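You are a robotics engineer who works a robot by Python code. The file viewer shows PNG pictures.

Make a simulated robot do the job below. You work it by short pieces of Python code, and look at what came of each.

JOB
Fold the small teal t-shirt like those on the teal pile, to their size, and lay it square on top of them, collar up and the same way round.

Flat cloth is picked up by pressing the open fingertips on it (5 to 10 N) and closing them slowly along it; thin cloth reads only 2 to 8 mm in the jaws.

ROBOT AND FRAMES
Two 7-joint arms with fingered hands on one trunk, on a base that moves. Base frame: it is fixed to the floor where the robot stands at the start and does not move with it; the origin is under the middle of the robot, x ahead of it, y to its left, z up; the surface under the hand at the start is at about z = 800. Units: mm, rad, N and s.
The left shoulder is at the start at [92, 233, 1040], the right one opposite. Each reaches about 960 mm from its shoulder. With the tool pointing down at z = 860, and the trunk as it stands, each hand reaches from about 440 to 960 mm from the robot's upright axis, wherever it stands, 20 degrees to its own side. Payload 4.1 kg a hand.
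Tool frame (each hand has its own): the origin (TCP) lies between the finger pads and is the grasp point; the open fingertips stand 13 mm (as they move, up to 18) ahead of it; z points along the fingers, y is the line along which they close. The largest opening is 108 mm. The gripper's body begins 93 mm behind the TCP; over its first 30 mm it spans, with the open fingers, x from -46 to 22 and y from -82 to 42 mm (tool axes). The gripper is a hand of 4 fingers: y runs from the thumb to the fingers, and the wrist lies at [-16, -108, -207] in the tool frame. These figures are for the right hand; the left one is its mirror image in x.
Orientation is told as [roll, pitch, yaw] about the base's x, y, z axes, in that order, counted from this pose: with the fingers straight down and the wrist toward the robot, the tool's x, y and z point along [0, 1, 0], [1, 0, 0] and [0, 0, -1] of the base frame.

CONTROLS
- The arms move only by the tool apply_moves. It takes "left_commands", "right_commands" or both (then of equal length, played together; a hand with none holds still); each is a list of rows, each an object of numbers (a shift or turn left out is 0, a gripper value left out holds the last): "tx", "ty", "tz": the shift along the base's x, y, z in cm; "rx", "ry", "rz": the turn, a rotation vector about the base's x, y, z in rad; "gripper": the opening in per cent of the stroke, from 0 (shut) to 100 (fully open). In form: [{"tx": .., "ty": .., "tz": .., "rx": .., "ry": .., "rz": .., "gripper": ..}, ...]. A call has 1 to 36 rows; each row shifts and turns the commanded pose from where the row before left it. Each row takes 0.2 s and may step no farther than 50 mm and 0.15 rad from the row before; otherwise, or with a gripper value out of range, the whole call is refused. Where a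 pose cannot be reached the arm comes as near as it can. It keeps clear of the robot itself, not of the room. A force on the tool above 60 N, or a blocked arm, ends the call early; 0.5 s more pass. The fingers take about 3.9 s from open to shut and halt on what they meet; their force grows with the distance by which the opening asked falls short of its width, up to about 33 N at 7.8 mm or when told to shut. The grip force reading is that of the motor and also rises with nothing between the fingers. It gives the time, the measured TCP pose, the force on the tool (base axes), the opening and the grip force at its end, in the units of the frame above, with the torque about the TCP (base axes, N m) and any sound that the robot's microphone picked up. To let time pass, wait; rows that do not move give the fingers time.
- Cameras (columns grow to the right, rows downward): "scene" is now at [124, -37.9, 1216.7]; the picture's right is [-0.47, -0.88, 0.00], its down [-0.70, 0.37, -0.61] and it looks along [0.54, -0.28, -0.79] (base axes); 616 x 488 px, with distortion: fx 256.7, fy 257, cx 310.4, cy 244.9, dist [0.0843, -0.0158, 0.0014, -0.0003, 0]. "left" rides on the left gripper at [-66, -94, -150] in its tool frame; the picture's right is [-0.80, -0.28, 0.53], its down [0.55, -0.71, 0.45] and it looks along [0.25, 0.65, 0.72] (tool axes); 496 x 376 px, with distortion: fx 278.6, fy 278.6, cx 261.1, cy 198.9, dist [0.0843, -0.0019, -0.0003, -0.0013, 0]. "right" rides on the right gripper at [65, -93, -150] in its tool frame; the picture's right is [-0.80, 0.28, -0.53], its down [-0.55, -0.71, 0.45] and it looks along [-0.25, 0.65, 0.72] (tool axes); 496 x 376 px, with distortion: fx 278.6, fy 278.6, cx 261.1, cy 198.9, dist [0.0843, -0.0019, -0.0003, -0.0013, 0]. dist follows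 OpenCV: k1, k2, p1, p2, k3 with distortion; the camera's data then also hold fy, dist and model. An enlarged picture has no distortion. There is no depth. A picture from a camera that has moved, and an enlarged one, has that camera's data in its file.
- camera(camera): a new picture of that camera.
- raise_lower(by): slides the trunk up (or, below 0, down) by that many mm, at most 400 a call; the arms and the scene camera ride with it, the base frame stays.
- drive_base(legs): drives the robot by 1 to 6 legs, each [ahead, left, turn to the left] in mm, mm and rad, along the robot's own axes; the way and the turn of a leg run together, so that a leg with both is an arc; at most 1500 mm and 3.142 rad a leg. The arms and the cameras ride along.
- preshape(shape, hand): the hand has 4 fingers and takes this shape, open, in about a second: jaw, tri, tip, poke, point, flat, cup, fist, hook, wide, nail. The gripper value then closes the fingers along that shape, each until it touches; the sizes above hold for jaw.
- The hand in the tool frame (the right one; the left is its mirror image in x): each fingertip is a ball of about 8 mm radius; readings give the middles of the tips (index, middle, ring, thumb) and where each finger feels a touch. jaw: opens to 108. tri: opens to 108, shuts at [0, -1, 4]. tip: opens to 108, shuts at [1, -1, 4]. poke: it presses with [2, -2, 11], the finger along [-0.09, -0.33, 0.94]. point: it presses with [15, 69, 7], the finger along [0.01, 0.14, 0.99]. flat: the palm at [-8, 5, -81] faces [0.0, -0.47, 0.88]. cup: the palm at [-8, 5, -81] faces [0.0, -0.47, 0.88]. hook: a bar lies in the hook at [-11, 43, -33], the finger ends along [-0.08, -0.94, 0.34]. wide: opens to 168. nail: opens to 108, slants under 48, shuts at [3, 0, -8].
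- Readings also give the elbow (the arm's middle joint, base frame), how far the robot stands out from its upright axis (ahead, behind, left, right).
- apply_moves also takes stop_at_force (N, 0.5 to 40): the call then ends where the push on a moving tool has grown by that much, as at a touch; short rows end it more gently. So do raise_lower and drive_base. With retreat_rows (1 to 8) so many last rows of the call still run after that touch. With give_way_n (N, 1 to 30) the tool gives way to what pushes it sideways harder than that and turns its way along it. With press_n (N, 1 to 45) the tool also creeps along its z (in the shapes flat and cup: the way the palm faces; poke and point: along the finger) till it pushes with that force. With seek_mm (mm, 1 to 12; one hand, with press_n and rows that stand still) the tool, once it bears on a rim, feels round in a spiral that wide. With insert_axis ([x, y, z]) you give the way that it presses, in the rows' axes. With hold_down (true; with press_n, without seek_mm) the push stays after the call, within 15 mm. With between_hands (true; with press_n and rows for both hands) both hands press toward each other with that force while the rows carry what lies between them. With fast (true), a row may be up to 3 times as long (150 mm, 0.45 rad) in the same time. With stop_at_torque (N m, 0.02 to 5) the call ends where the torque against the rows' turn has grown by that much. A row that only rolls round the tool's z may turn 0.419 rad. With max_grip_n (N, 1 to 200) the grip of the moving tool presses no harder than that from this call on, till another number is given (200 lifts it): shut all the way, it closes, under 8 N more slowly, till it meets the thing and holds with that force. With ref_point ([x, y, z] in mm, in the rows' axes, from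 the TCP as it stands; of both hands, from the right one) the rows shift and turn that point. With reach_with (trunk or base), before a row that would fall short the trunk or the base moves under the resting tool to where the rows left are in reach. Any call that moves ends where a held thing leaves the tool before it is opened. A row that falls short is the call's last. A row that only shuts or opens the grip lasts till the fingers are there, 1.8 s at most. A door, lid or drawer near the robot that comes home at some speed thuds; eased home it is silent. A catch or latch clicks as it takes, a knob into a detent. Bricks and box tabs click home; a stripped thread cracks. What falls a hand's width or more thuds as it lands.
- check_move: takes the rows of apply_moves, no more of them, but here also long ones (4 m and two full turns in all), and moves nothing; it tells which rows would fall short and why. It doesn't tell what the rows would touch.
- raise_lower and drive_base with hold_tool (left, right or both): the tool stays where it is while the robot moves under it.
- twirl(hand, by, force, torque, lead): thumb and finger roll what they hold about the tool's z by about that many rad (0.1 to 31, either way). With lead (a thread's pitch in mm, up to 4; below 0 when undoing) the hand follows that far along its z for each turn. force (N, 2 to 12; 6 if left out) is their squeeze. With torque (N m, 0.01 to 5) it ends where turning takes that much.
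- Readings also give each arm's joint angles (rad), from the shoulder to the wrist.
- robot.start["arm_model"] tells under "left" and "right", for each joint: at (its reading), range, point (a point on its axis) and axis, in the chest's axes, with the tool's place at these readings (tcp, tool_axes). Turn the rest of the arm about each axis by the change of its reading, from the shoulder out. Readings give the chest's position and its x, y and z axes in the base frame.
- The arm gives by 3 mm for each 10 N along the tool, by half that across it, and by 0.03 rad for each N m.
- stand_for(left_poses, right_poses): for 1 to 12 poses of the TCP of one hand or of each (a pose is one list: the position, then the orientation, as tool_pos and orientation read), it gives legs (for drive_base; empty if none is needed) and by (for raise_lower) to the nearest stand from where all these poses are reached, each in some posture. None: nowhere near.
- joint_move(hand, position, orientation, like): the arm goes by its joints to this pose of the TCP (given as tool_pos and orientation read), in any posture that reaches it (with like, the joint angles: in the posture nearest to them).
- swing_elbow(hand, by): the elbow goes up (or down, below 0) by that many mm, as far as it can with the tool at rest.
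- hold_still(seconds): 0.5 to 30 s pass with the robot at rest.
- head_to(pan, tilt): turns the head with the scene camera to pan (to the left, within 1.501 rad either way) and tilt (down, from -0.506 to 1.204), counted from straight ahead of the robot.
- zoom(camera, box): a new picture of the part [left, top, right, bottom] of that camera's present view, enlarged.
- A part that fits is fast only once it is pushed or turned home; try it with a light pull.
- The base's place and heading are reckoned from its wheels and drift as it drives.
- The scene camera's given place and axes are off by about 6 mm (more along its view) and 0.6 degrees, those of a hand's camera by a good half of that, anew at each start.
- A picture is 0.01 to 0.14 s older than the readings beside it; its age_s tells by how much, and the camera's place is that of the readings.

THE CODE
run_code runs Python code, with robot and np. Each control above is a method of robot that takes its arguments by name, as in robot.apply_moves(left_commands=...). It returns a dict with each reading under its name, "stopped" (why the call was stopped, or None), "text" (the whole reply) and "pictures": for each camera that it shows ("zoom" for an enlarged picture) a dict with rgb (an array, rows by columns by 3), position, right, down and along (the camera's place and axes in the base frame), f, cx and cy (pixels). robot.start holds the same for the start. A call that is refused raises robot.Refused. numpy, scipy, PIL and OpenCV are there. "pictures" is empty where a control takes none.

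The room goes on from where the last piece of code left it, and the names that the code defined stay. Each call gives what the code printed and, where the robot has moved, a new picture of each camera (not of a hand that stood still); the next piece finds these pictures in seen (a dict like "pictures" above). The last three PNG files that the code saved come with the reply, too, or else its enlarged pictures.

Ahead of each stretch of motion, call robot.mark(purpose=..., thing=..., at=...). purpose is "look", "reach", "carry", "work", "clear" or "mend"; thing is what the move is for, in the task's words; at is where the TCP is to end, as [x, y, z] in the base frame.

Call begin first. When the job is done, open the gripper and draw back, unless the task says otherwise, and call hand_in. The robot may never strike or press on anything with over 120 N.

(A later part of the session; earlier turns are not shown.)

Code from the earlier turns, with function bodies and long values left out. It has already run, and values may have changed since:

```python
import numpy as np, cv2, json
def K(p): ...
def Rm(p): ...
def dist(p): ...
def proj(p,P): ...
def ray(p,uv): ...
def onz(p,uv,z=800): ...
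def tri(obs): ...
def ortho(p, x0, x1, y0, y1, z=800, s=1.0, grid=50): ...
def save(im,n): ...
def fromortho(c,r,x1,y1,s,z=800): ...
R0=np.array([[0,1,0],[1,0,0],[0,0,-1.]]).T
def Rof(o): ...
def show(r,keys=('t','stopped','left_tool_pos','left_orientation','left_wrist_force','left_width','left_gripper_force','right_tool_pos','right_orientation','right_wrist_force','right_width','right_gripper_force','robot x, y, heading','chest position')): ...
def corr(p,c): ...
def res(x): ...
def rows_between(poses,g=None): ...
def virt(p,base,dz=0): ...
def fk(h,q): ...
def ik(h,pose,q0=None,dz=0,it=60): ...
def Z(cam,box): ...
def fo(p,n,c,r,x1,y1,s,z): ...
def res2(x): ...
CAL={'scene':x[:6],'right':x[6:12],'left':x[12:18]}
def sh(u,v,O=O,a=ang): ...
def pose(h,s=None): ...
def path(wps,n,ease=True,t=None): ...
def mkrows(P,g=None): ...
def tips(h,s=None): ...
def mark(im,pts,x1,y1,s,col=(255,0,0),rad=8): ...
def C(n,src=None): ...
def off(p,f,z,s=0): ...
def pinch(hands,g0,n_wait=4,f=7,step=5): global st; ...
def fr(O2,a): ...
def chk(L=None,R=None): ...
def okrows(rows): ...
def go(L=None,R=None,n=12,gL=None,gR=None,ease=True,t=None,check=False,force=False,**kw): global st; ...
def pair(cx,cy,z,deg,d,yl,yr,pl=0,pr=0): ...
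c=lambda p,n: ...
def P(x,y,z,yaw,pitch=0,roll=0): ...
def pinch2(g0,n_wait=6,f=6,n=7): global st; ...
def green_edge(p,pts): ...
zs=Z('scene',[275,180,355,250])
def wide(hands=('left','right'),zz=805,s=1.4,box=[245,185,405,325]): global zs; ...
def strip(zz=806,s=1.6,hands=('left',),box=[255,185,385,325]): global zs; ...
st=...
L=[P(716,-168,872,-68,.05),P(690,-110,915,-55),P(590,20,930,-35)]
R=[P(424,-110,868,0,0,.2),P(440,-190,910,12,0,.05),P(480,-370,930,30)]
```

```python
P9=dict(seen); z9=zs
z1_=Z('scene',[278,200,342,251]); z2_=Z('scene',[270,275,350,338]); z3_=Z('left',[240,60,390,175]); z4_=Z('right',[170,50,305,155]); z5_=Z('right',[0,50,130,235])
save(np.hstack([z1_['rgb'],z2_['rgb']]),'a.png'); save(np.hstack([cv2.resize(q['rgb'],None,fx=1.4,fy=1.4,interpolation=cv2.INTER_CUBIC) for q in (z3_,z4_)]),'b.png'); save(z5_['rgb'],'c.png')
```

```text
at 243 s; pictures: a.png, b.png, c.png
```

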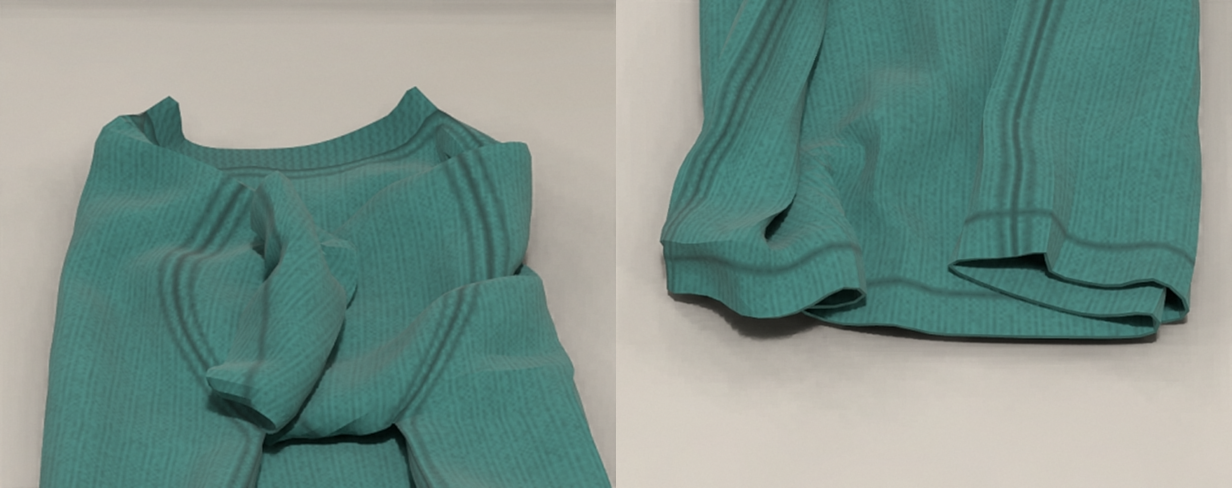

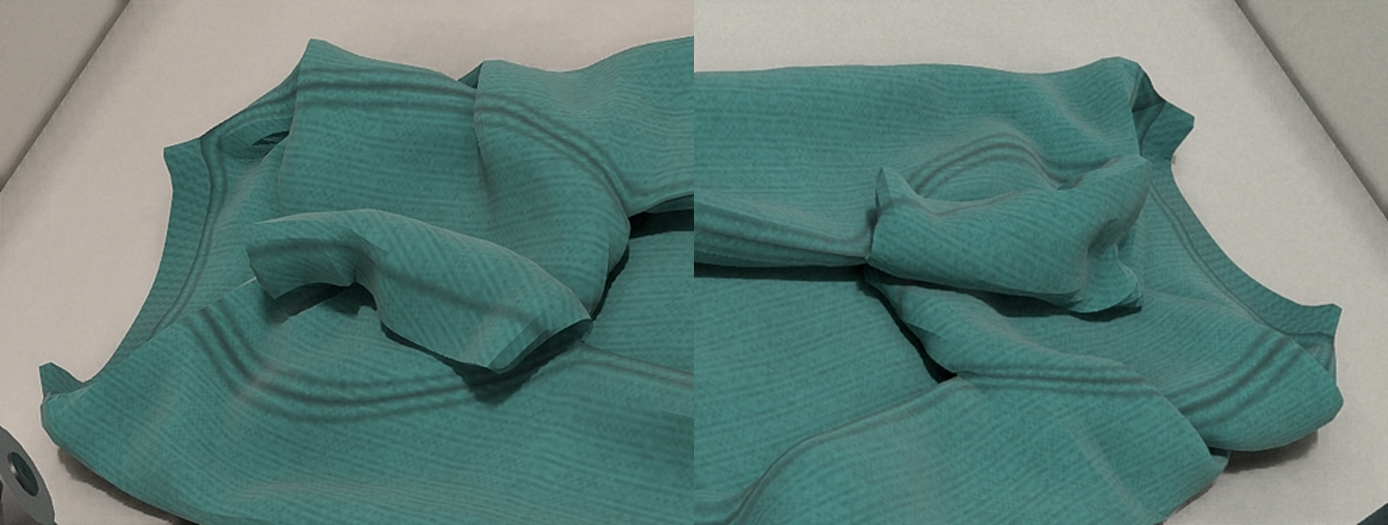

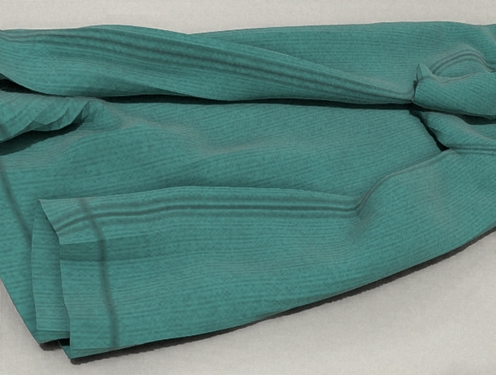

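```python
s1=c(z1_,'scene'); l3=c(z3_,'left'); r4=c(z4_,'right')
def T(a=None,b=None,d=None):
    o=[]
    if a: o.append((s1,np.array(a,float)))
    if b: o.append((l3,np.array(b)/1.4))
    if d: o.append((r4,(np.array(d)-[694,0])/1.4))
    X,e=tri(o); return np.round(X),np.round(np.abs(e).max(),1)
print('roll far tip',T((276,171),(247,221),(1146,158)))
print('cuff under corner',T((208,374),(491,368),(881,168)))
print('R shoulder',T((527,143),(310,40),(1343,400)))
print('L shoulder',T((125,116),(45,400),(1125,58)))
print('collar L',T((170,96),(48,363),(1194,118)),'collar R',T((415,87),(165,149),(1340,306)))
print('R armpit',T((397,424),(629,216),(955,374)),'L armpit',T((262,432),(585,340),(866,262)))
print('R pleat',T((540,279),(483,61),(1210,452)))
```

```text
roll far tip (array([ 729., -160.,  844.]), np.float64(2.2))
cuff under corner (array([ 648., -138.,  823.]), np.float64(4.1))
R shoulder (array([ 769., -248.,  826.]), np.float64(1.6))
L shoulder (array([ 785., -102.,  826.]), np.float64(7.4))
collar L (array([ 811., -120.,  816.]), np.float64(3.0)) collar R (array([ 814., -210.,  818.]), np.float64(1.9))
R armpit (array([ 642., -198.,  808.]), np.float64(1.4)) L armpit (array([ 636., -157.,  810.]), np.float64(5.7))
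R pleat (array([ 708., -248.,  815.]), np.float64(4.9))
at 243 s; pictures: none, as the robot has not moved
```

```python
robot.mark(purpose='work',thing='small teal t-shirt: smooth the left cuff flat',at=[695,-222,832])
L=[P(670,-80,880,-68,-.15),P(692,-112,838,-78,-.2),P(695,-135,833,-80,-.2),P(697,-218,832,-80,-.2),P(695,-232,862,-78,-.2),P(640,-150,915,-55,-.1),P(540,-40,925,-30,0)]
go(L,None,n=26,gL=4,t=[0,.2,.3,.36,.6,.69,.85,1])
strip(hands=('left','right'))
```

```text
t 250.7
stopped None
left_tool_pos [540.6, -40.3, 925.0]
left_orientation [0.002, 0.002, -0.525]
left_wrist_force [0.7, -2.3, -0.1]
left_width 4.2
left_gripper_force 0.1
right_tool_pos [479.9, -370.0, 930.4]
right_orientation [0.004, -0.002, 0.524]
right_wrist_force [-0.1, -0.3, 1.5]
right_width 40.5
right_gripper_force 0.2
robot x, y, heading [-78.0, -176.7, -0.003]
chest position [-71.2, -175.9, 1138.5]
at 251 s; pictures: scene, left, a.png, b.png
```

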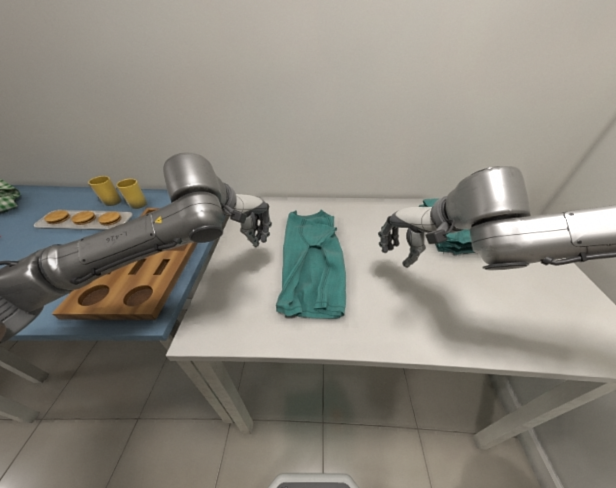

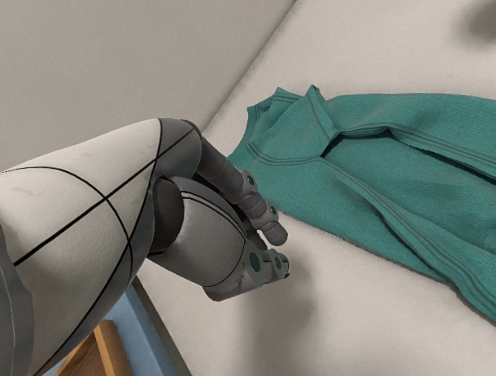

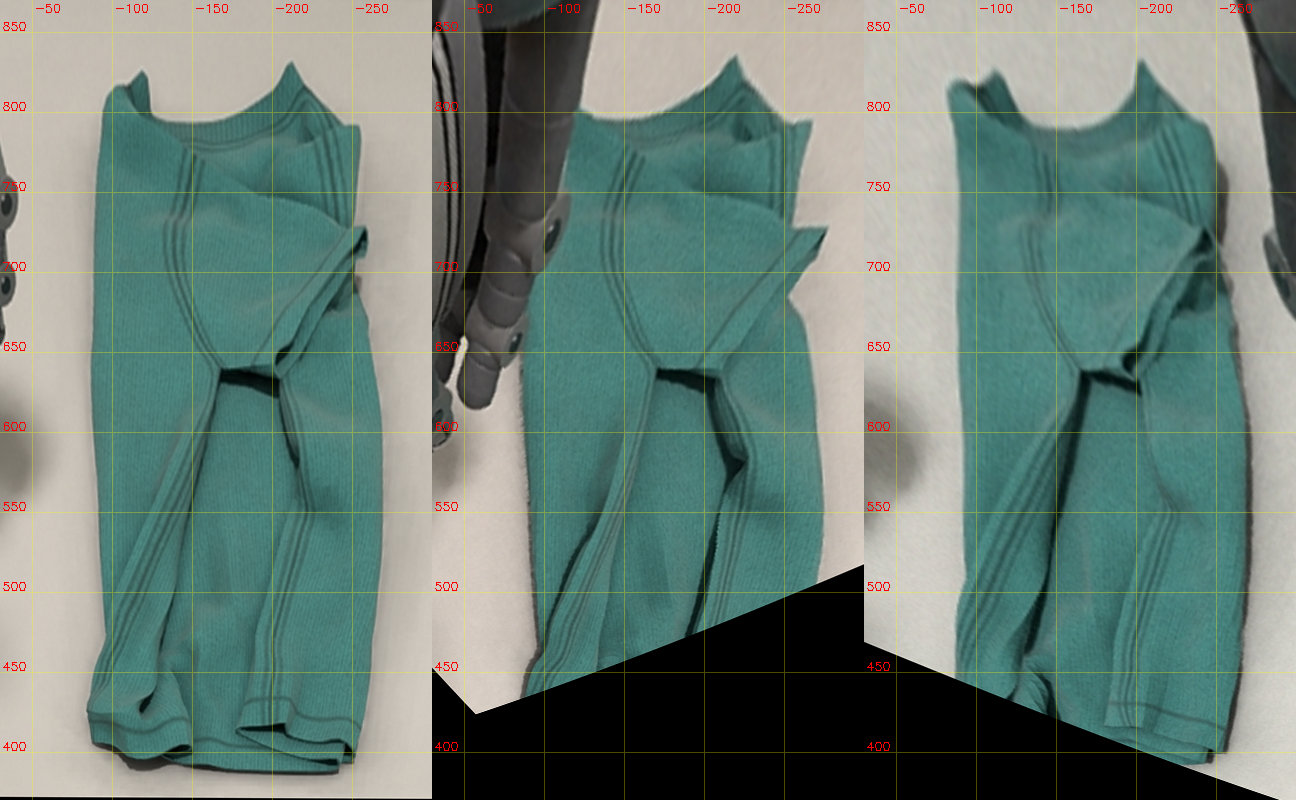

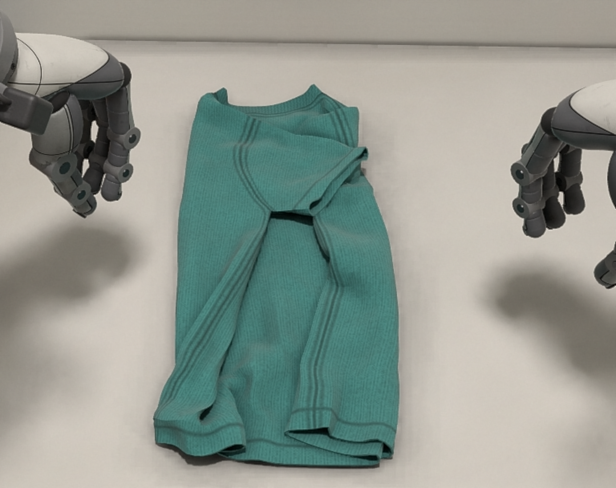

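```python
print(st['text'])
r=robot.camera(camera='scene')
from PIL import Image
Image.fromarray(r['pictures']['scene']['rgb']).save('scene_now.png')
```

```text
t: 250.7
left_tool_pos: [540.6, -40.3, 925.0]
left_orientation: [0.002, 0.002, -0.525]
left_wrist_force: [0.7, -2.3, -0.1]
left_moment: [0.26, 0.26, 0.34]
left_width: 4.2
left_gripper_force: 0.1
left_shape: jaw
left_fingertips: [[-8.3, 9.0, 3.9], [10.7, 8.5, 4.7], [27.4, 9.6, -0.4], [-1.1, -11.2, 3.0]]
left_joint angles: [0.89, 0.901, -0.794, 2.175, 0.902, -1.375, 0.757]
left_elbow: [282.0, 305.0, 1024.0]
right_tool_pos: [479.9, -370.0, 930.4]
right_orientation: [0.004, -0.002, 0.524]
right_wrist_force: [-0.1, -0.3, 1.5]
right_moment: [-0.08, 0.01, -0.17]
right_width: 40.5
right_gripper_force: 0.2
right_shape: jaw
right_fingertips: [[7.9, 27.8, 4.3], [-9.0, 27.8, 3.9], [-27.2, 29.2, 0.6], [-1.8, -28.6, 3.0]]
right_joint angles: [1.543, 1.372, -1.763, 2.381, 0.822, -0.757, 1.175]
right_elbow: [224.0, -720.0, 1243.0]
left joints allow a turn about the tool's z of: [3.665, -2.094]
trunk travel left (down, up): [-645.0, 295.0]
robot x, y, heading: [-78.0, -176.7, -0.003]
stands out: [680.0, 290.0, 560.0, 620.0]
chest position: [-71.2, -175.9, 1138.5]
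chest axes: [[1.0, -0.0035, -0.0039], [0.0035, 1.0, 0.0003], [0.0039, -0.0003, 1.0]]
head pan, tilt: [-0.002, 0.752]
stops so far: 1
at 251 s; pictures: scene_now.png
```

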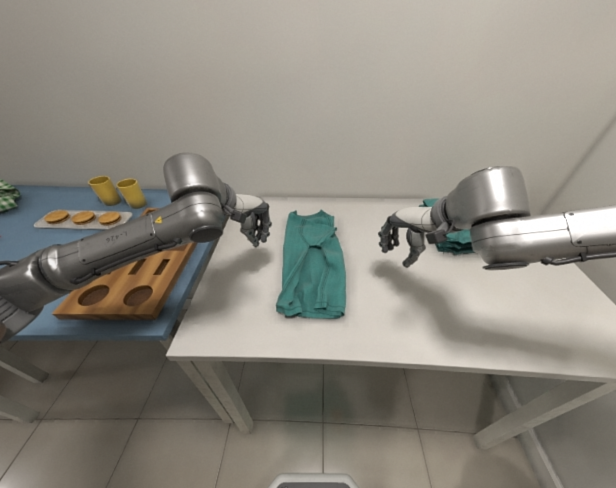

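```python
wide()
```

```text
at 251 s; pictures: a.png, b.png
```

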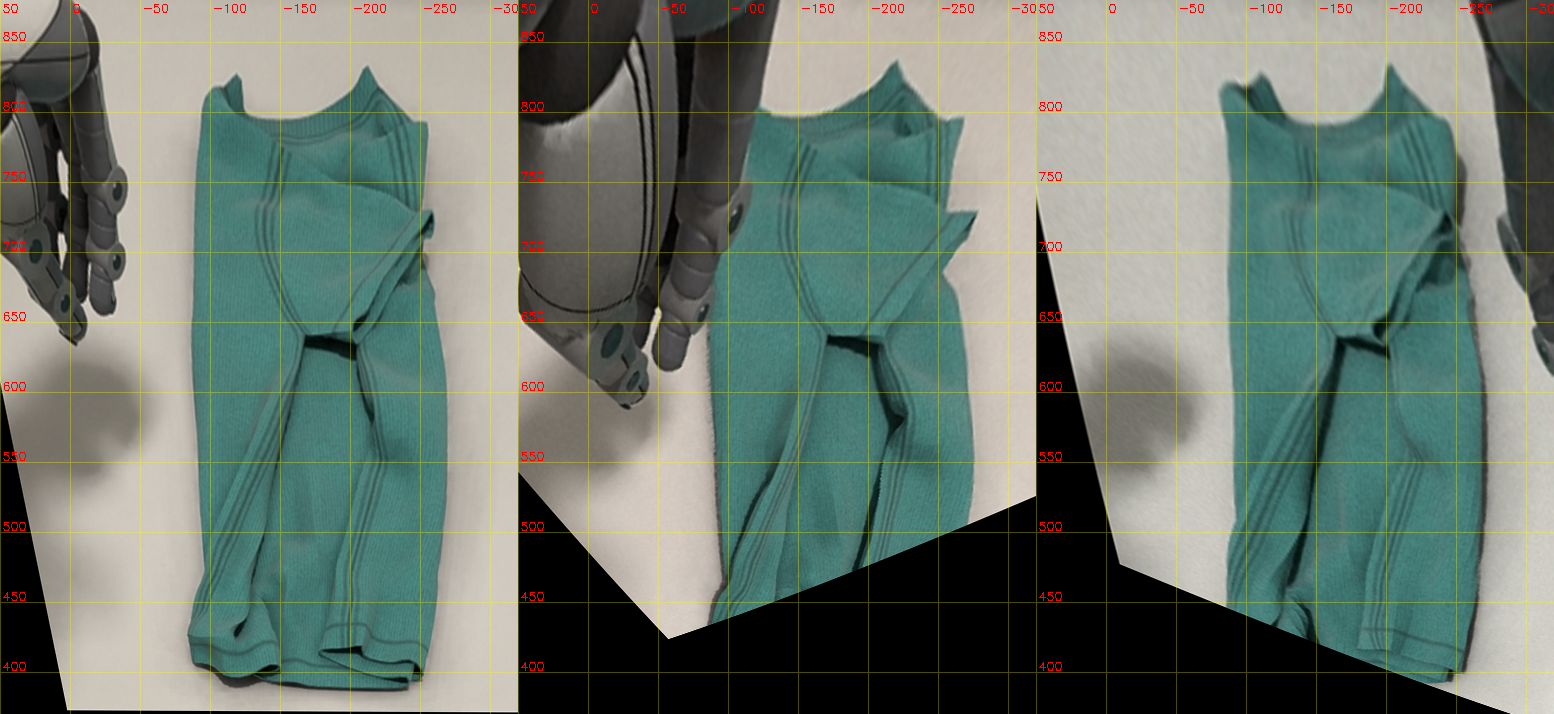

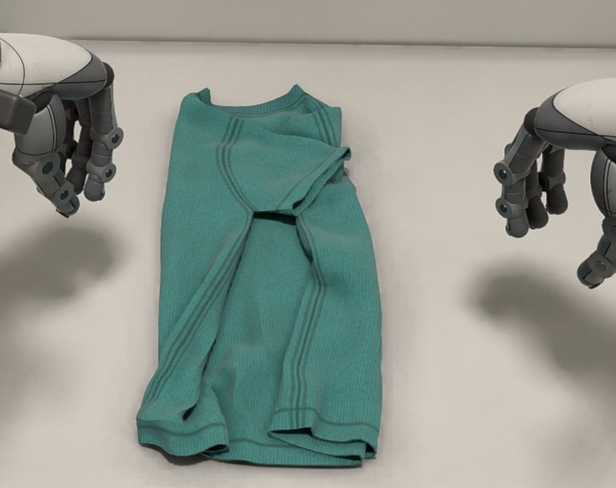

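```python
for yaw,roll in [(15,0.12),(20,0.08),(25,0.0),(20,0.0),(15,0.0)]:
    print('yaw',yaw,'roll',roll)
    for sgn in [1]:
        L=[P(425,-118,850,-yaw,0,-roll),P(425,-118,815,-yaw,0,-roll),P(590,-118,950,-yaw,0,-roll),P(751,-118,840,-yaw,0,-roll)]
        R=[P(425,-233,850,yaw,0,roll),P(425,-233,815,yaw,0,roll),P(590,-233,950,yaw,0,roll),P(751,-233,840,yaw,0,roll)]
        chk(L,R)
        for h,p,cam in [('left',L[0],[-66,-94,-150]),('right',R[0],[65,-93,-150])]:
            Rr=Rof(p[3:]).as_matrix()@R0
            print(h,'cam',np.round(p[:3]+Rr@cam),'wrist',np.round(p[:3]+Rr@[16 if h=='left' else -16,-108,-207]))
```

```text
yaw 15 roll 0.12
every row is in reach
left cam [ 322. -140. 1007.] wrist [ 331.  -51. 1054.]
right cam [ 323. -212. 1007.] wrist [ 331. -300. 1054.]
yaw 20 roll 0.08
every row is in reach
left cam [ 318. -136. 1005.] wrist [ 335.  -51. 1055.]
right cam [ 320. -215. 1005.] wrist [ 335. -300. 1055.]
yaw 25 roll 0.0
every row is in reach
left cam [ 312. -138. 1000.] wrist [ 334.  -58. 1057.]
right cam [ 313. -213. 1000.] wrist [ 334. -293. 1057.]
yaw 20 roll 0.0
every row is in reach
left cam [ 314. -148. 1000.] wrist [ 329.  -66. 1057.]
right cam [ 315. -204. 1000.] wrist [ 329. -285. 1057.]
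yaw 15 roll 0.0
every row is in reach
left cam [ 317. -157. 1000.] wrist [ 325.  -75. 1057.]
right cam [ 318. -194. 1000.] wrist [ 325. -276. 1057.]
at 251 s; pictures: scene
```

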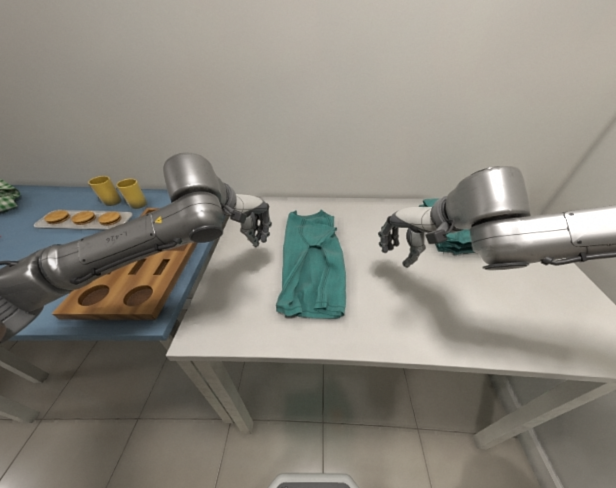

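```python
robot.mark(purpose='reach',thing='hem of the teal t-shirt',at=[425,-126,822])
L=[P(470,-90,895,-24,0,-0.06),P(425,-126,848,-20,0,-0.1)]
R=[P(445,-275,895,24,0,0.06),P(425,-230,848,20,0,0.1)]
go(L,R,n=10,gL=38,gR=38)
print(np.round(tips('left')),np.round(tips('right')))
ims=[]
for h in ['left','right']:
    p=corr(robot.camera(camera=h)['pictures'][h],CAL[h])
    im=ortho(p,350,520,-290,-60,z=806,s=3)
    mark(im,np.r_[tips('left'),tips('right')],520,-60,3)
    ims.append(im)
save(np.hstack(ims),'a.png')
```

```text
t 253.0
stopped None
left_tool_pos [424.9, -125.7, 848.0]
left_orientation [-0.098, -0.002, -0.349]
left_wrist_force [0.8, -1.3, 0.0]
left_width 39.6
left_gripper_force 0.1
right_tool_pos [424.9, -230.3, 847.5]
right_orientation [0.094, -0.002, 0.353]
right_wrist_force [0.4, -1.1, 1.8]
right_width 40.5
right_gripper_force 0.1
robot x, y, heading [-78.0, -176.7, -0.003]
chest position [-71.3, -175.7, 1137.8]
[[ 448. -143.  845.]
 [ 454. -127.  843.]
 [ 461. -111.  846.]
 [ 399. -114.  845.]] [[ 448. -213.  844.]
 [ 454. -229.  843.]
 [ 462. -246.  844.]
 [ 399. -242.  844.]]
at 253 s; pictures: scene, right, left, a.png
```

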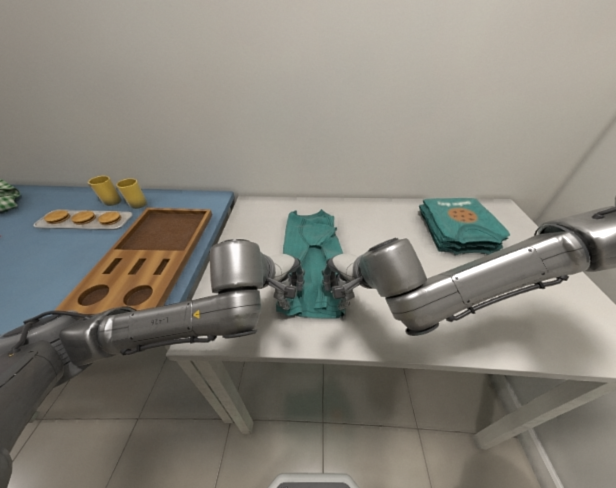

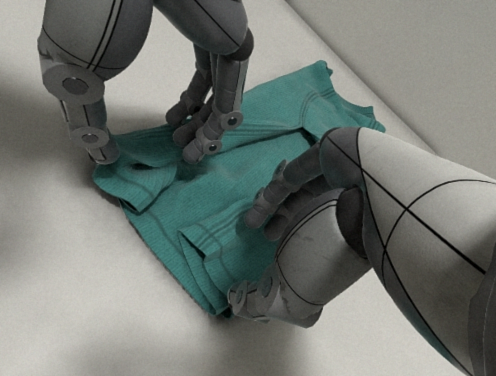

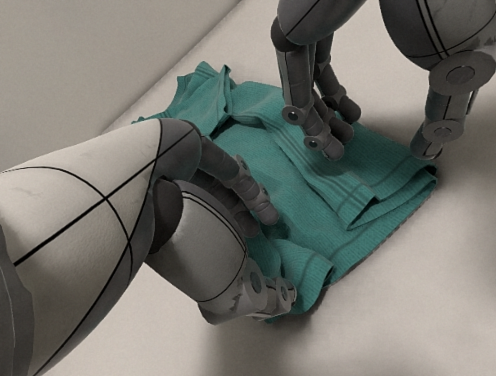

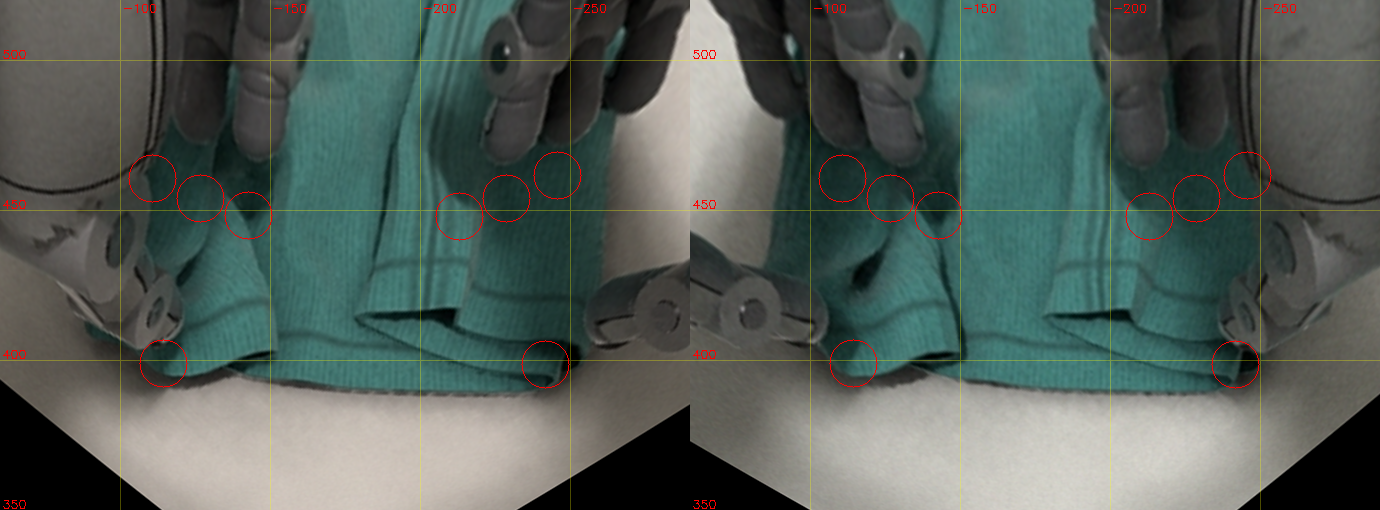

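```python
zr=Z('right',[70,110,270,330]); zl=Z('left',[230,120,460,340]); zs=Z('scene',[265,270,355,335])
save(zr['rgb'],'a.png'); save(zl['rgb'],'b.png'); save(zs['rgb'],'c.png')
```

```text
at 253 s; pictures: a.png, b.png, c.png
```

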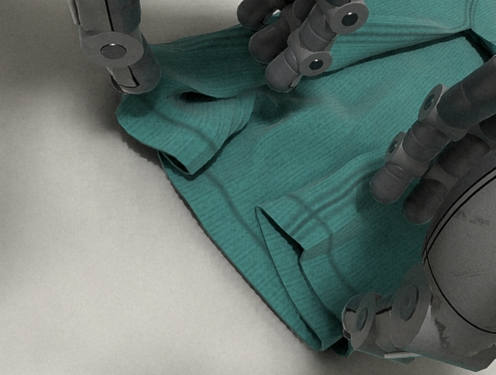

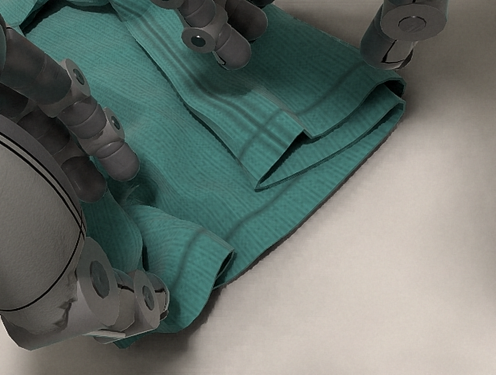

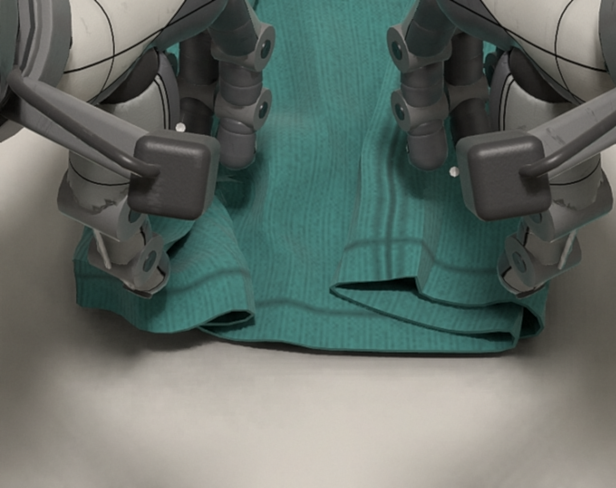

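```python
go([P(428,-140,824,-15,0,-0.1)],[P(428,-227,822,15,0,0.1)],n=4,gL=38,gR=38)
print(np.round(tips('left')),np.round(tips('right')))
pinch2({'left':38,'right':38},f=7,n_wait=7)
zs=Z('scene',[265,270,355,335]); save(zs['rgb'],'c.png')
```

```text
t 254.4
stopped None
left_tool_pos [427.9, -140.1, 824.3]
left_orientation [-0.106, 0.002, -0.262]
left_wrist_force [-0.5, -0.4, 1.0]
left_width 39.9
left_gripper_force 0.1
right_tool_pos [428.1, -226.8, 822.3]
right_orientation [0.103, 0.0, 0.26]
right_wrist_force [-0.8, -0.7, 1.3]
right_width 40.5
right_gripper_force 0.1
robot x, y, heading [-78.0, -176.7, -0.003]
chest position [-71.4, -175.7, 1139.0]
[[ 453. -155.  821.]
 [ 457. -139.  819.]
 [ 462. -122.  822.]
 [ 401. -131.  821.]] [[ 453. -212.  819.]
 [ 457. -228.  817.]
 [ 463. -245.  819.]
 [ 401. -236.  819.]]
t 259.9
stopped None
left_tool_pos [427.9, -141.5, 814.9]
left_orientation [-0.105, -0.004, -0.265]
left_wrist_force [1.5, -0.2, 9.5]
left_width 3.6
left_gripper_force 33.0
right_tool_pos [428.4, -224.9, 815.5]
right_orientation [0.103, -0.004, 0.262]
right_wrist_force [-0.7, -0.9, 6.5]
right_width 11.4
right_gripper_force 33.3
robot x, y, heading [-78.0, -176.7, -0.003]
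chest position [-72.3, -175.6, 1139.0]
left [[-13.3, 9.5, 4.1], [8.4, 12.8, 3.4], [27.6, 7.2, 0.7], [-3.3, 1.3, -1.0]]
right [[1.6, 12.4, 2.9], [-10.4, 12.0, 3.2], [-26.9, 9.3, 0.2], [2.4, -2.5, -1.2]]
at 260 s; pictures: scene, right, left, c.png
```

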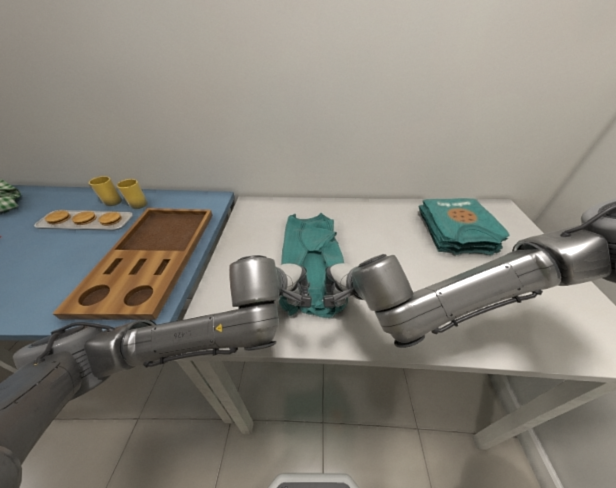

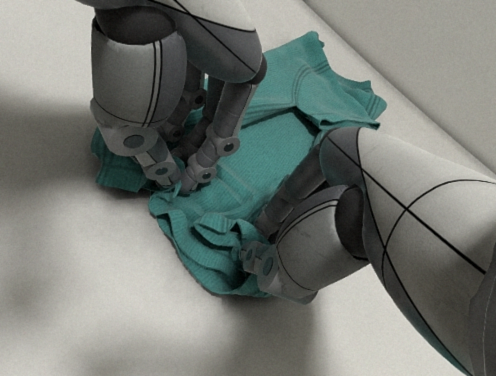

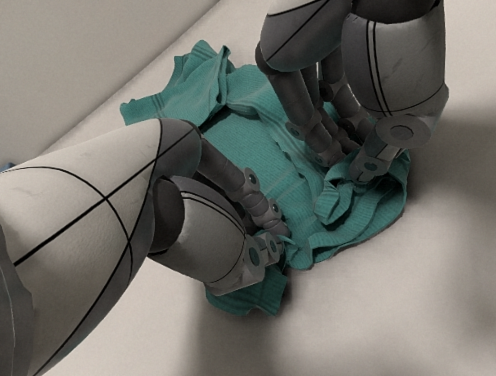

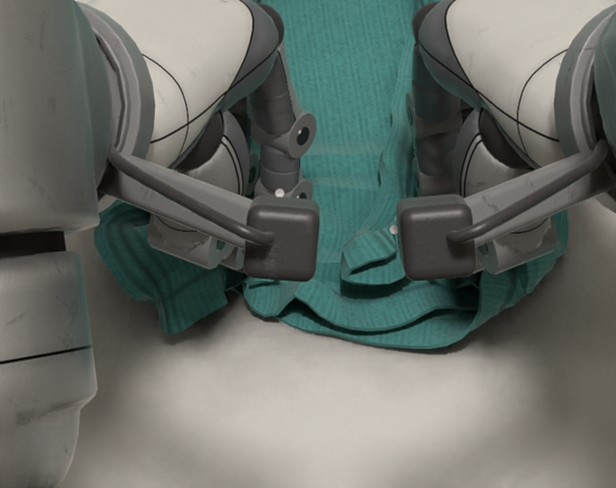

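```python
robot.mark(purpose='work',thing='fold the teal t-shirt in half, hem to collar',at=[735,-140,840])
go([P(455,-141,872,-15,0,-0.1),P(530,-141,925,-15,0,-0.1)],[P(455,-226,872,15,0,0.1),P(530,-226,925,15,0,0.1)],n=10)
zs=Z('scene',[255,190,375,320]); save(zs['rgb'],'c.png')
```

```text
t 262.8
stopped None
left_tool_pos [530.1, -140.9, 922.1]
left_orientation [-0.101, 0.007, -0.257]
left_wrist_force [-0.9, -1.1, -0.3]
left_width 2.4
left_gripper_force 32.8
right_tool_pos [529.8, -227.0, 922.6]
right_orientation [0.099, 0.005, 0.26]
right_wrist_force [-0.7, 0.4, 0.9]
right_width 8.1
right_gripper_force 32.8
robot x, y, heading [-78.0, -176.7, -0.003]
chest position [-70.6, -175.8, 1137.7]
at 263 s; pictures: scene, right, left, c.png
```

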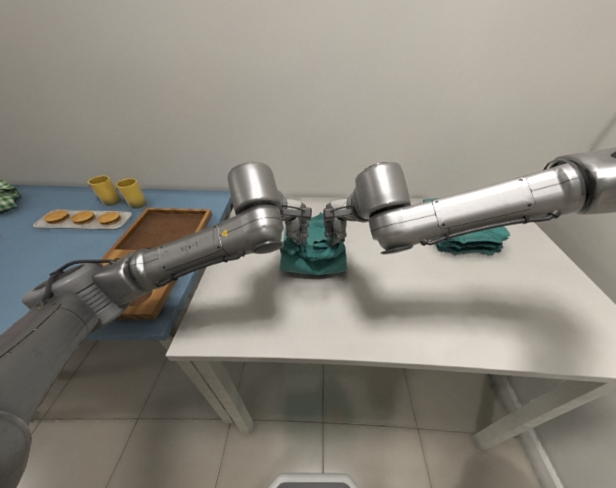

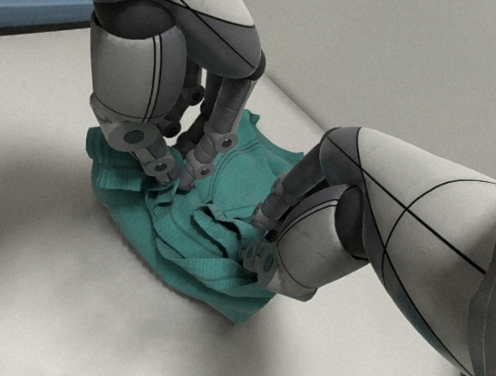

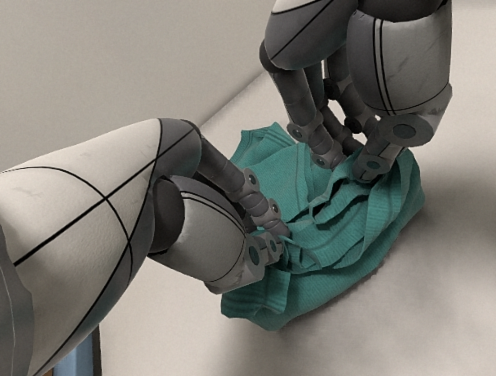

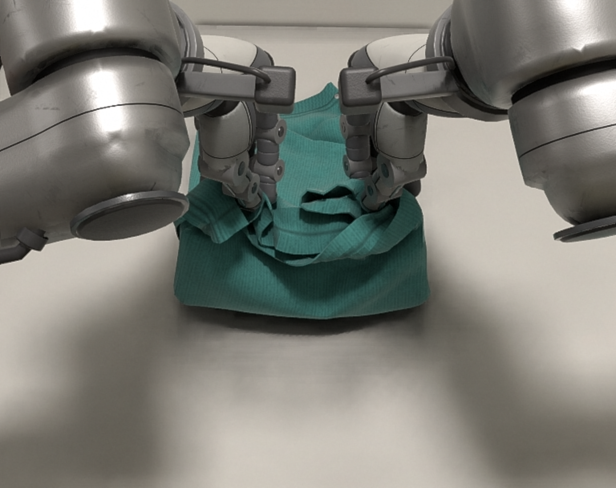

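```python
print(st['t'],pose('left'),pose('right'))
zs=Z('scene',[270,195,360,290]); save(zs['rgb'],'c.png')
zr=Z('right',[80,90,320,330]); zl=Z('left',[200,100,440,340])
save(np.hstack([zl['rgb'],zr['rgb']]),'b.png')
ims=[ortho(c(zs,'scene'),450,880,-300,-40,z=806,s=1.6),ortho(c(zl,'left'),450,880,-300,-40,z=806,s=1.6),ortho(c(zr,'right'),450,880,-300,-40,z=806,s=1.6)]
save(np.hstack(ims),'a.png')
```

```text
262.8 [ 5.301e+02 -1.409e+02  9.221e+02 -1.010e-01  7.000e-03 -2.570e-01] [ 5.298e+02 -2.270e+02  9.226e+02  9.900e-02  5.000e-03  2.600e-01]
at 267 s; pictures: c.png, b.png, a.png
```

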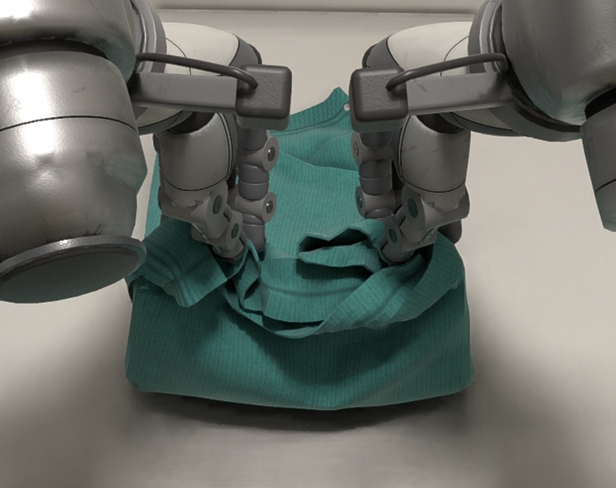

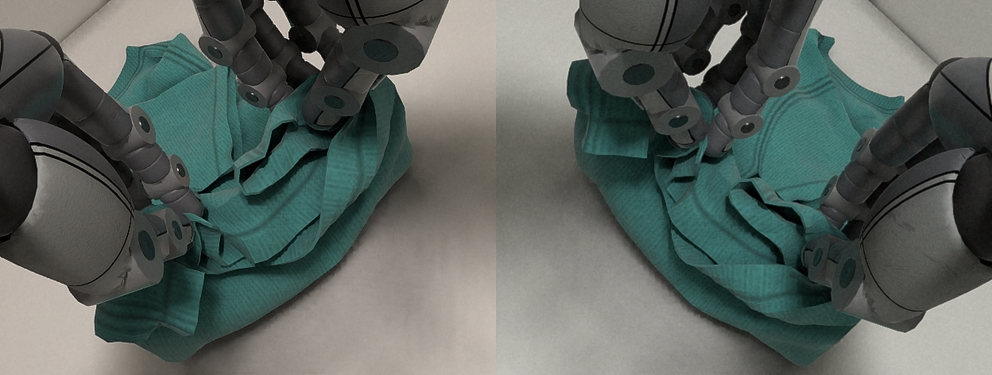

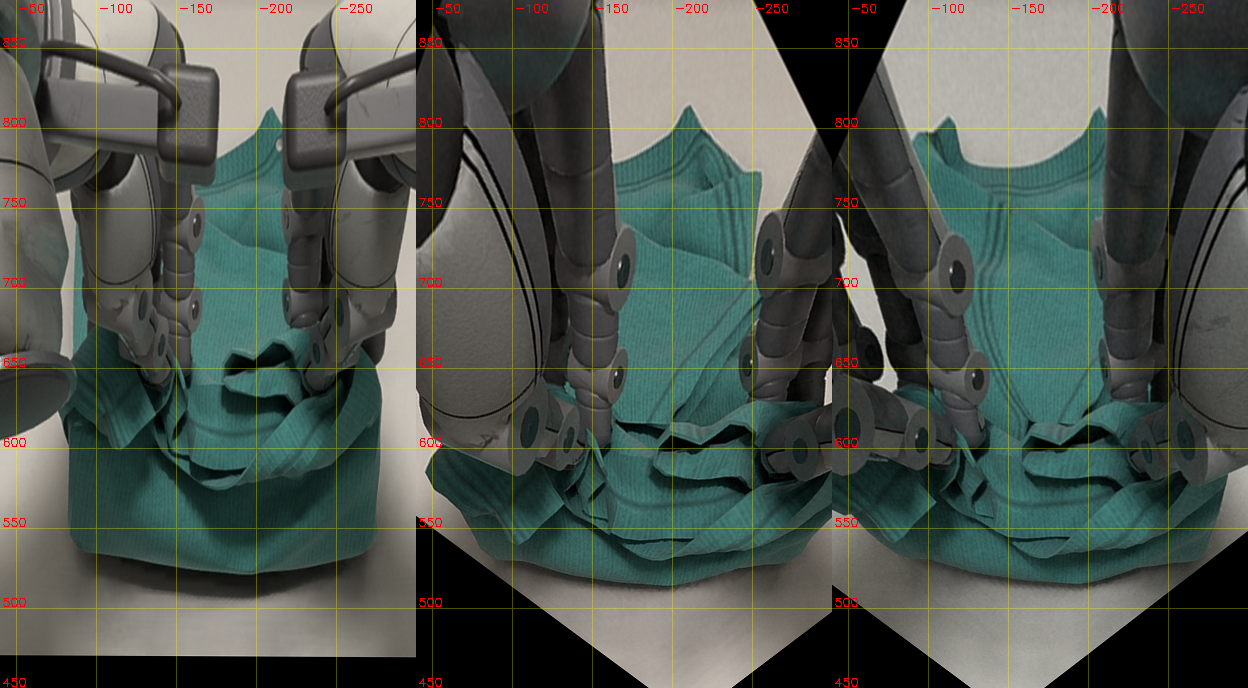

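```python
W=[(620,924),(695,890),(735,852)]
go([P(x,-139,z,-15,0,-0.1) for x,z in W],[P(x,-225,z,15,0,0.1) for x,z in W],n=13)
zs=Z('scene',[265,190,365,290]); save(zs['rgb'],'c.png')
ims=[ortho(c(zs,'scene'),520,860,-300,-40,z=812,s=2),ortho(corr(robot.camera(camera='left')['pictures']['left'],CAL['left']),520,860,-300,-40,z=812,s=2),ortho(corr(robot.camera(camera='right')['pictures']['right'],CAL['right']),520,860,-300,-40,z=812,s=2)]
save(np.hstack(ims),'a.png')
```

```text
t 273.6
stopped None
left_tool_pos [735.0, -138.5, 851.6]
left_orientation [-0.099, 0.0, -0.258]
left_wrist_force [-1.8, -2.9, 1.4]
left_width 2.4
left_gripper_force 32.9
right_tool_pos [734.9, -225.0, 851.4]
right_orientation [0.1, 0.002, 0.26]
right_wrist_force [-1.1, -0.7, 1.2]
right_width 8.1
right_gripper_force 32.6
robot x, y, heading [-78.0, -176.7, -0.003]
chest position [-69.3, -175.6, 1138.8]
at 274 s; pictures: scene, right, left, c.png, a.png
```

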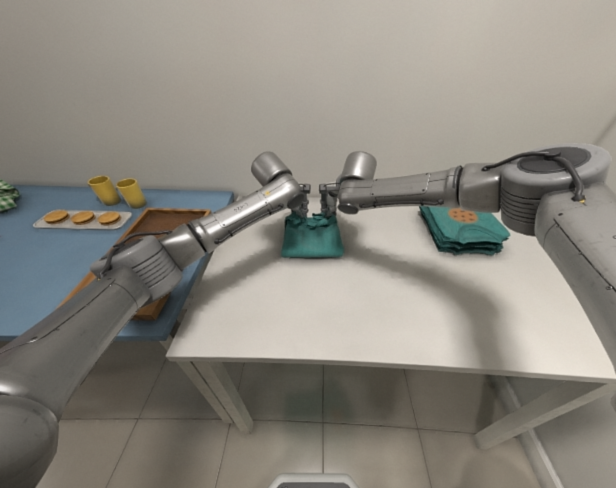

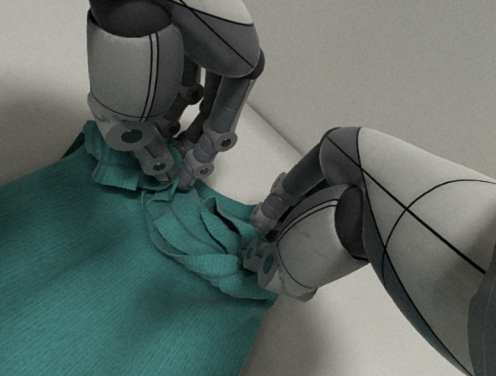

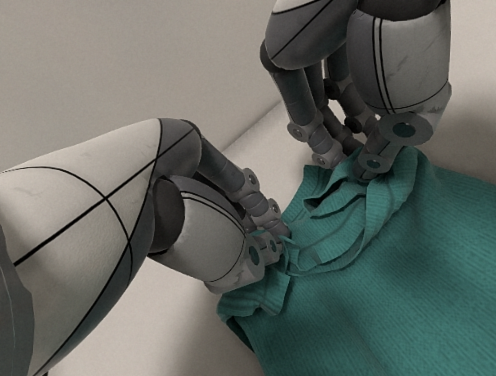

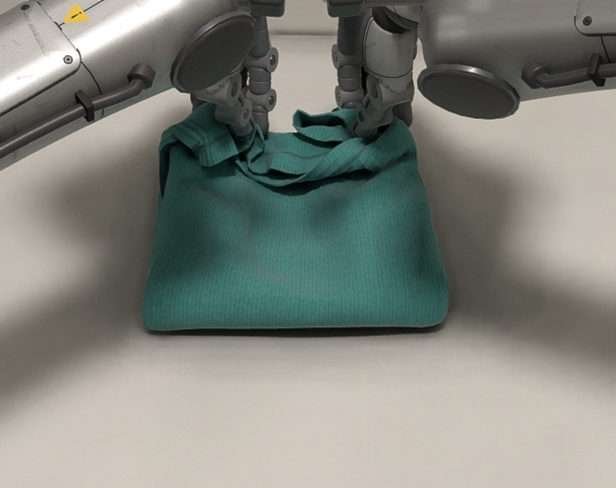

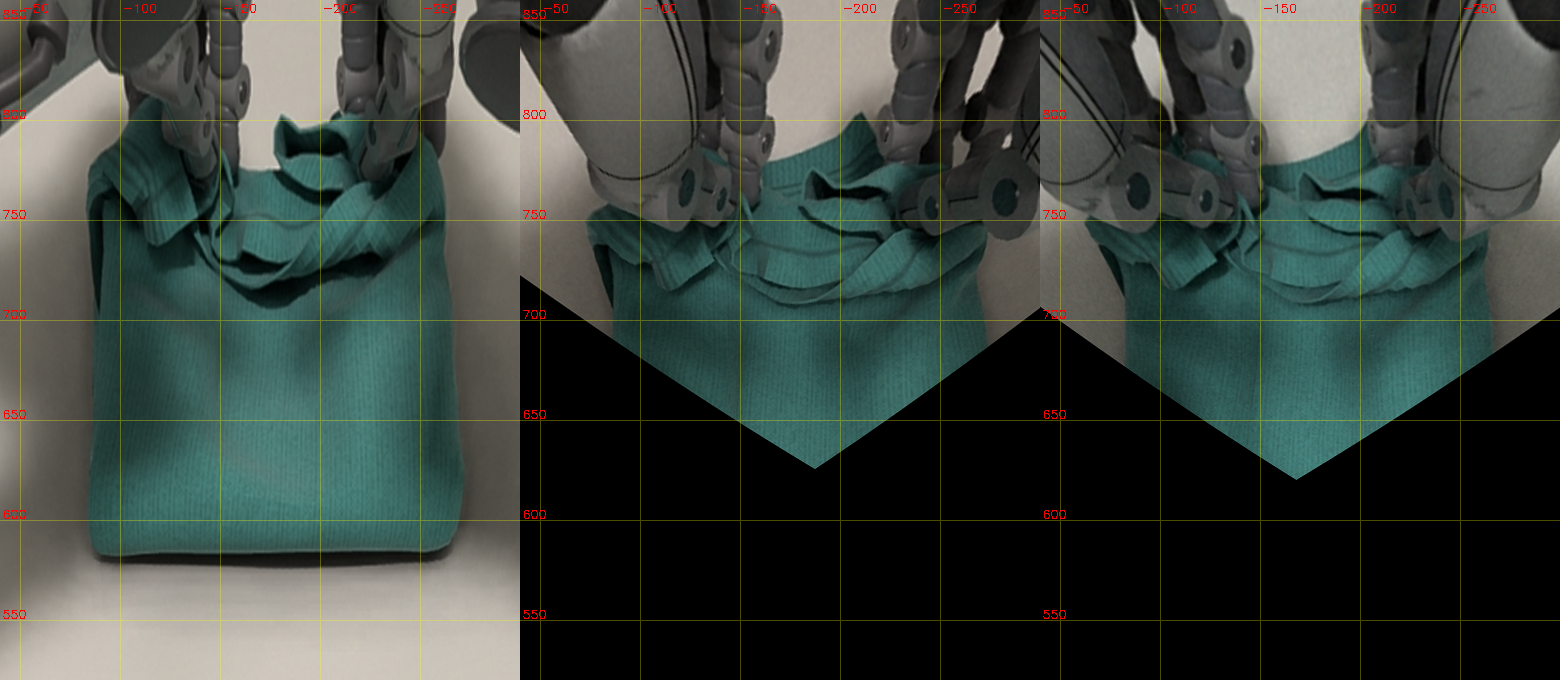

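```python
robot.mark(purpose='clear',thing='hem of the teal t-shirt',at=[756,-139,885])
xs=[(737,845,0),(740,841,0),(743,840,8),(747,840,16),(751,841,24),(754,843,28),(756,848,28),(757,860,28),(757,875,28),(753,888,28)]
PL=[pose('left')]+[P(x,-139,z,-15,0,-0.1) for x,z,g in xs]
PR=[pose('right')]+[P(x,-225,z,15,0,0.1) for x,z,g in xs]
gs=[g for x,z,g in xs]
st=robot.apply_moves(left_commands=mkrows(np.array(PL),gs),right_commands=mkrows(np.array(PR),[max(g,0)+ (4 if g else 0) for g in gs])); show(st)
zs=Z('scene',[265,190,365,290]); save(zs['rgb'],'c.png')
```

```text
t 276.2
stopped None
left_tool_pos [753.0, -139.0, 888.3]
left_orientation [-0.099, 0.0, -0.267]
left_wrist_force [-0.3, -0.8, -0.3]
left_width 30.0
left_gripper_force 0.1
right_tool_pos [752.3, -225.2, 888.8]
right_orientation [0.1, 0.0, 0.26]
right_wrist_force [0.0, -1.3, 1.2]
right_width 33.0
right_gripper_force 0.0
robot x, y, heading [-78.1, -176.7, -0.003]
chest position [-69.5, -175.5, 1138.0]
at 276 s; pictures: scene, right, left, c.png
```

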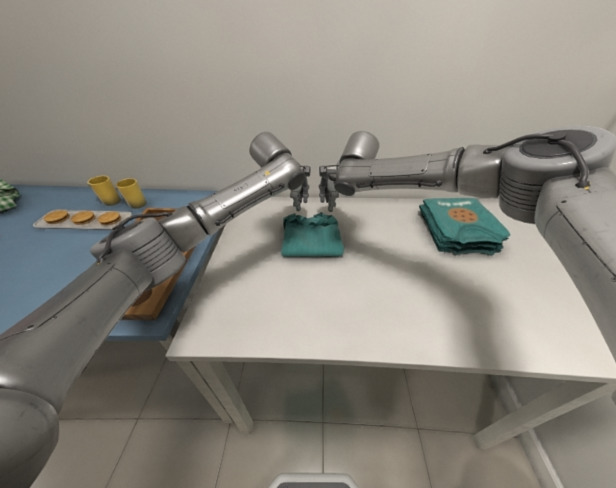

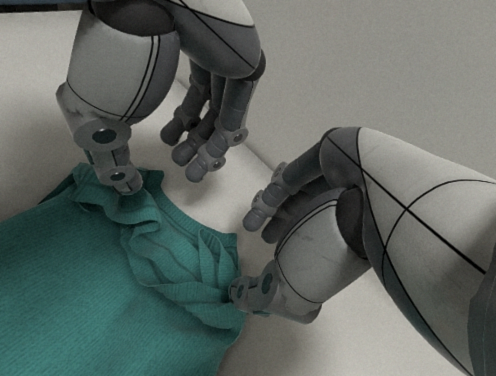

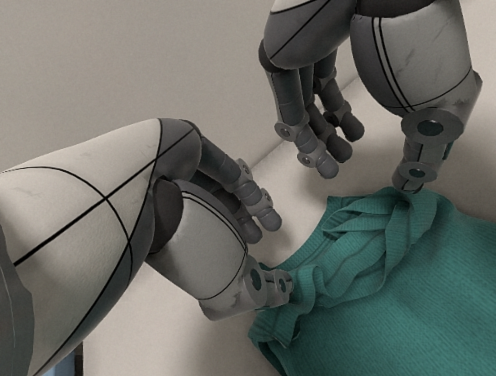

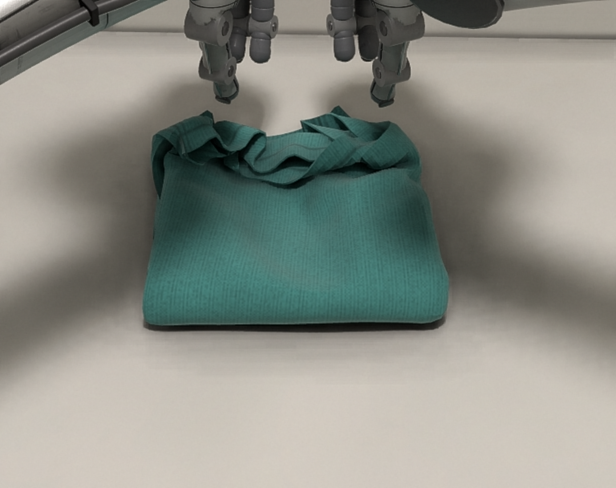

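```python
robot.mark(purpose='reach',thing='fold end of the teal t-shirt',at=[590,-113,822])
L=[P(660,-124,890,-11,-0.2,-0.1),P(580,-113,852,-8,-0.4,-0.1)]
R=[P(660,-234,890,11,-0.2,0.1),P(580,-241,852,8,-0.4,0.1)]
go(L,R,n=10,gL=34,gR=34)
print(np.round(tips('left')),np.round(tips('right')))
pl=robot.camera(camera='left')['pictures']['left']; pr=robot.camera(camera='right')['pictures']['right']
ims=[]
for h,p in [('left',pl),('right',pr)]:
    im=ortho(corr(p,CAL[h]),540,720,-300,-60,z=810,s=3)
    mark(im,np.r_[tips('left'),tips('right')],720,-60,3)
    ims.append(im)
save(np.hstack(ims),'a.png')
```

```text
t 279.3
stopped None
left_tool_pos [579.7, -113.5, 851.9]
left_orientation [-0.099, -0.405, -0.143]
left_wrist_force [1.6, -0.8, -0.3]
left_width 36.6
left_gripper_force 0.1
right_tool_pos [580.8, -241.0, 851.6]
right_orientation [0.096, -0.396, 0.143]
right_wrist_force [2.3, 2.8, -0.6]
right_width 35.4
right_gripper_force 0.0
robot x, y, heading [-78.1, -176.7, -0.003]
chest position [-70.9, -175.7, 1138.6]
[[ 603. -125.  859.]
 [ 607. -108.  857.]
 [ 608.  -90.  860.]
 [ 557. -108.  838.]] [[ 604. -228.  859.]
 [ 608. -246.  857.]
 [ 610. -264.  858.]
 [ 558. -247.  838.]]
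at 279 s; pictures: scene, right, left, a.png
```

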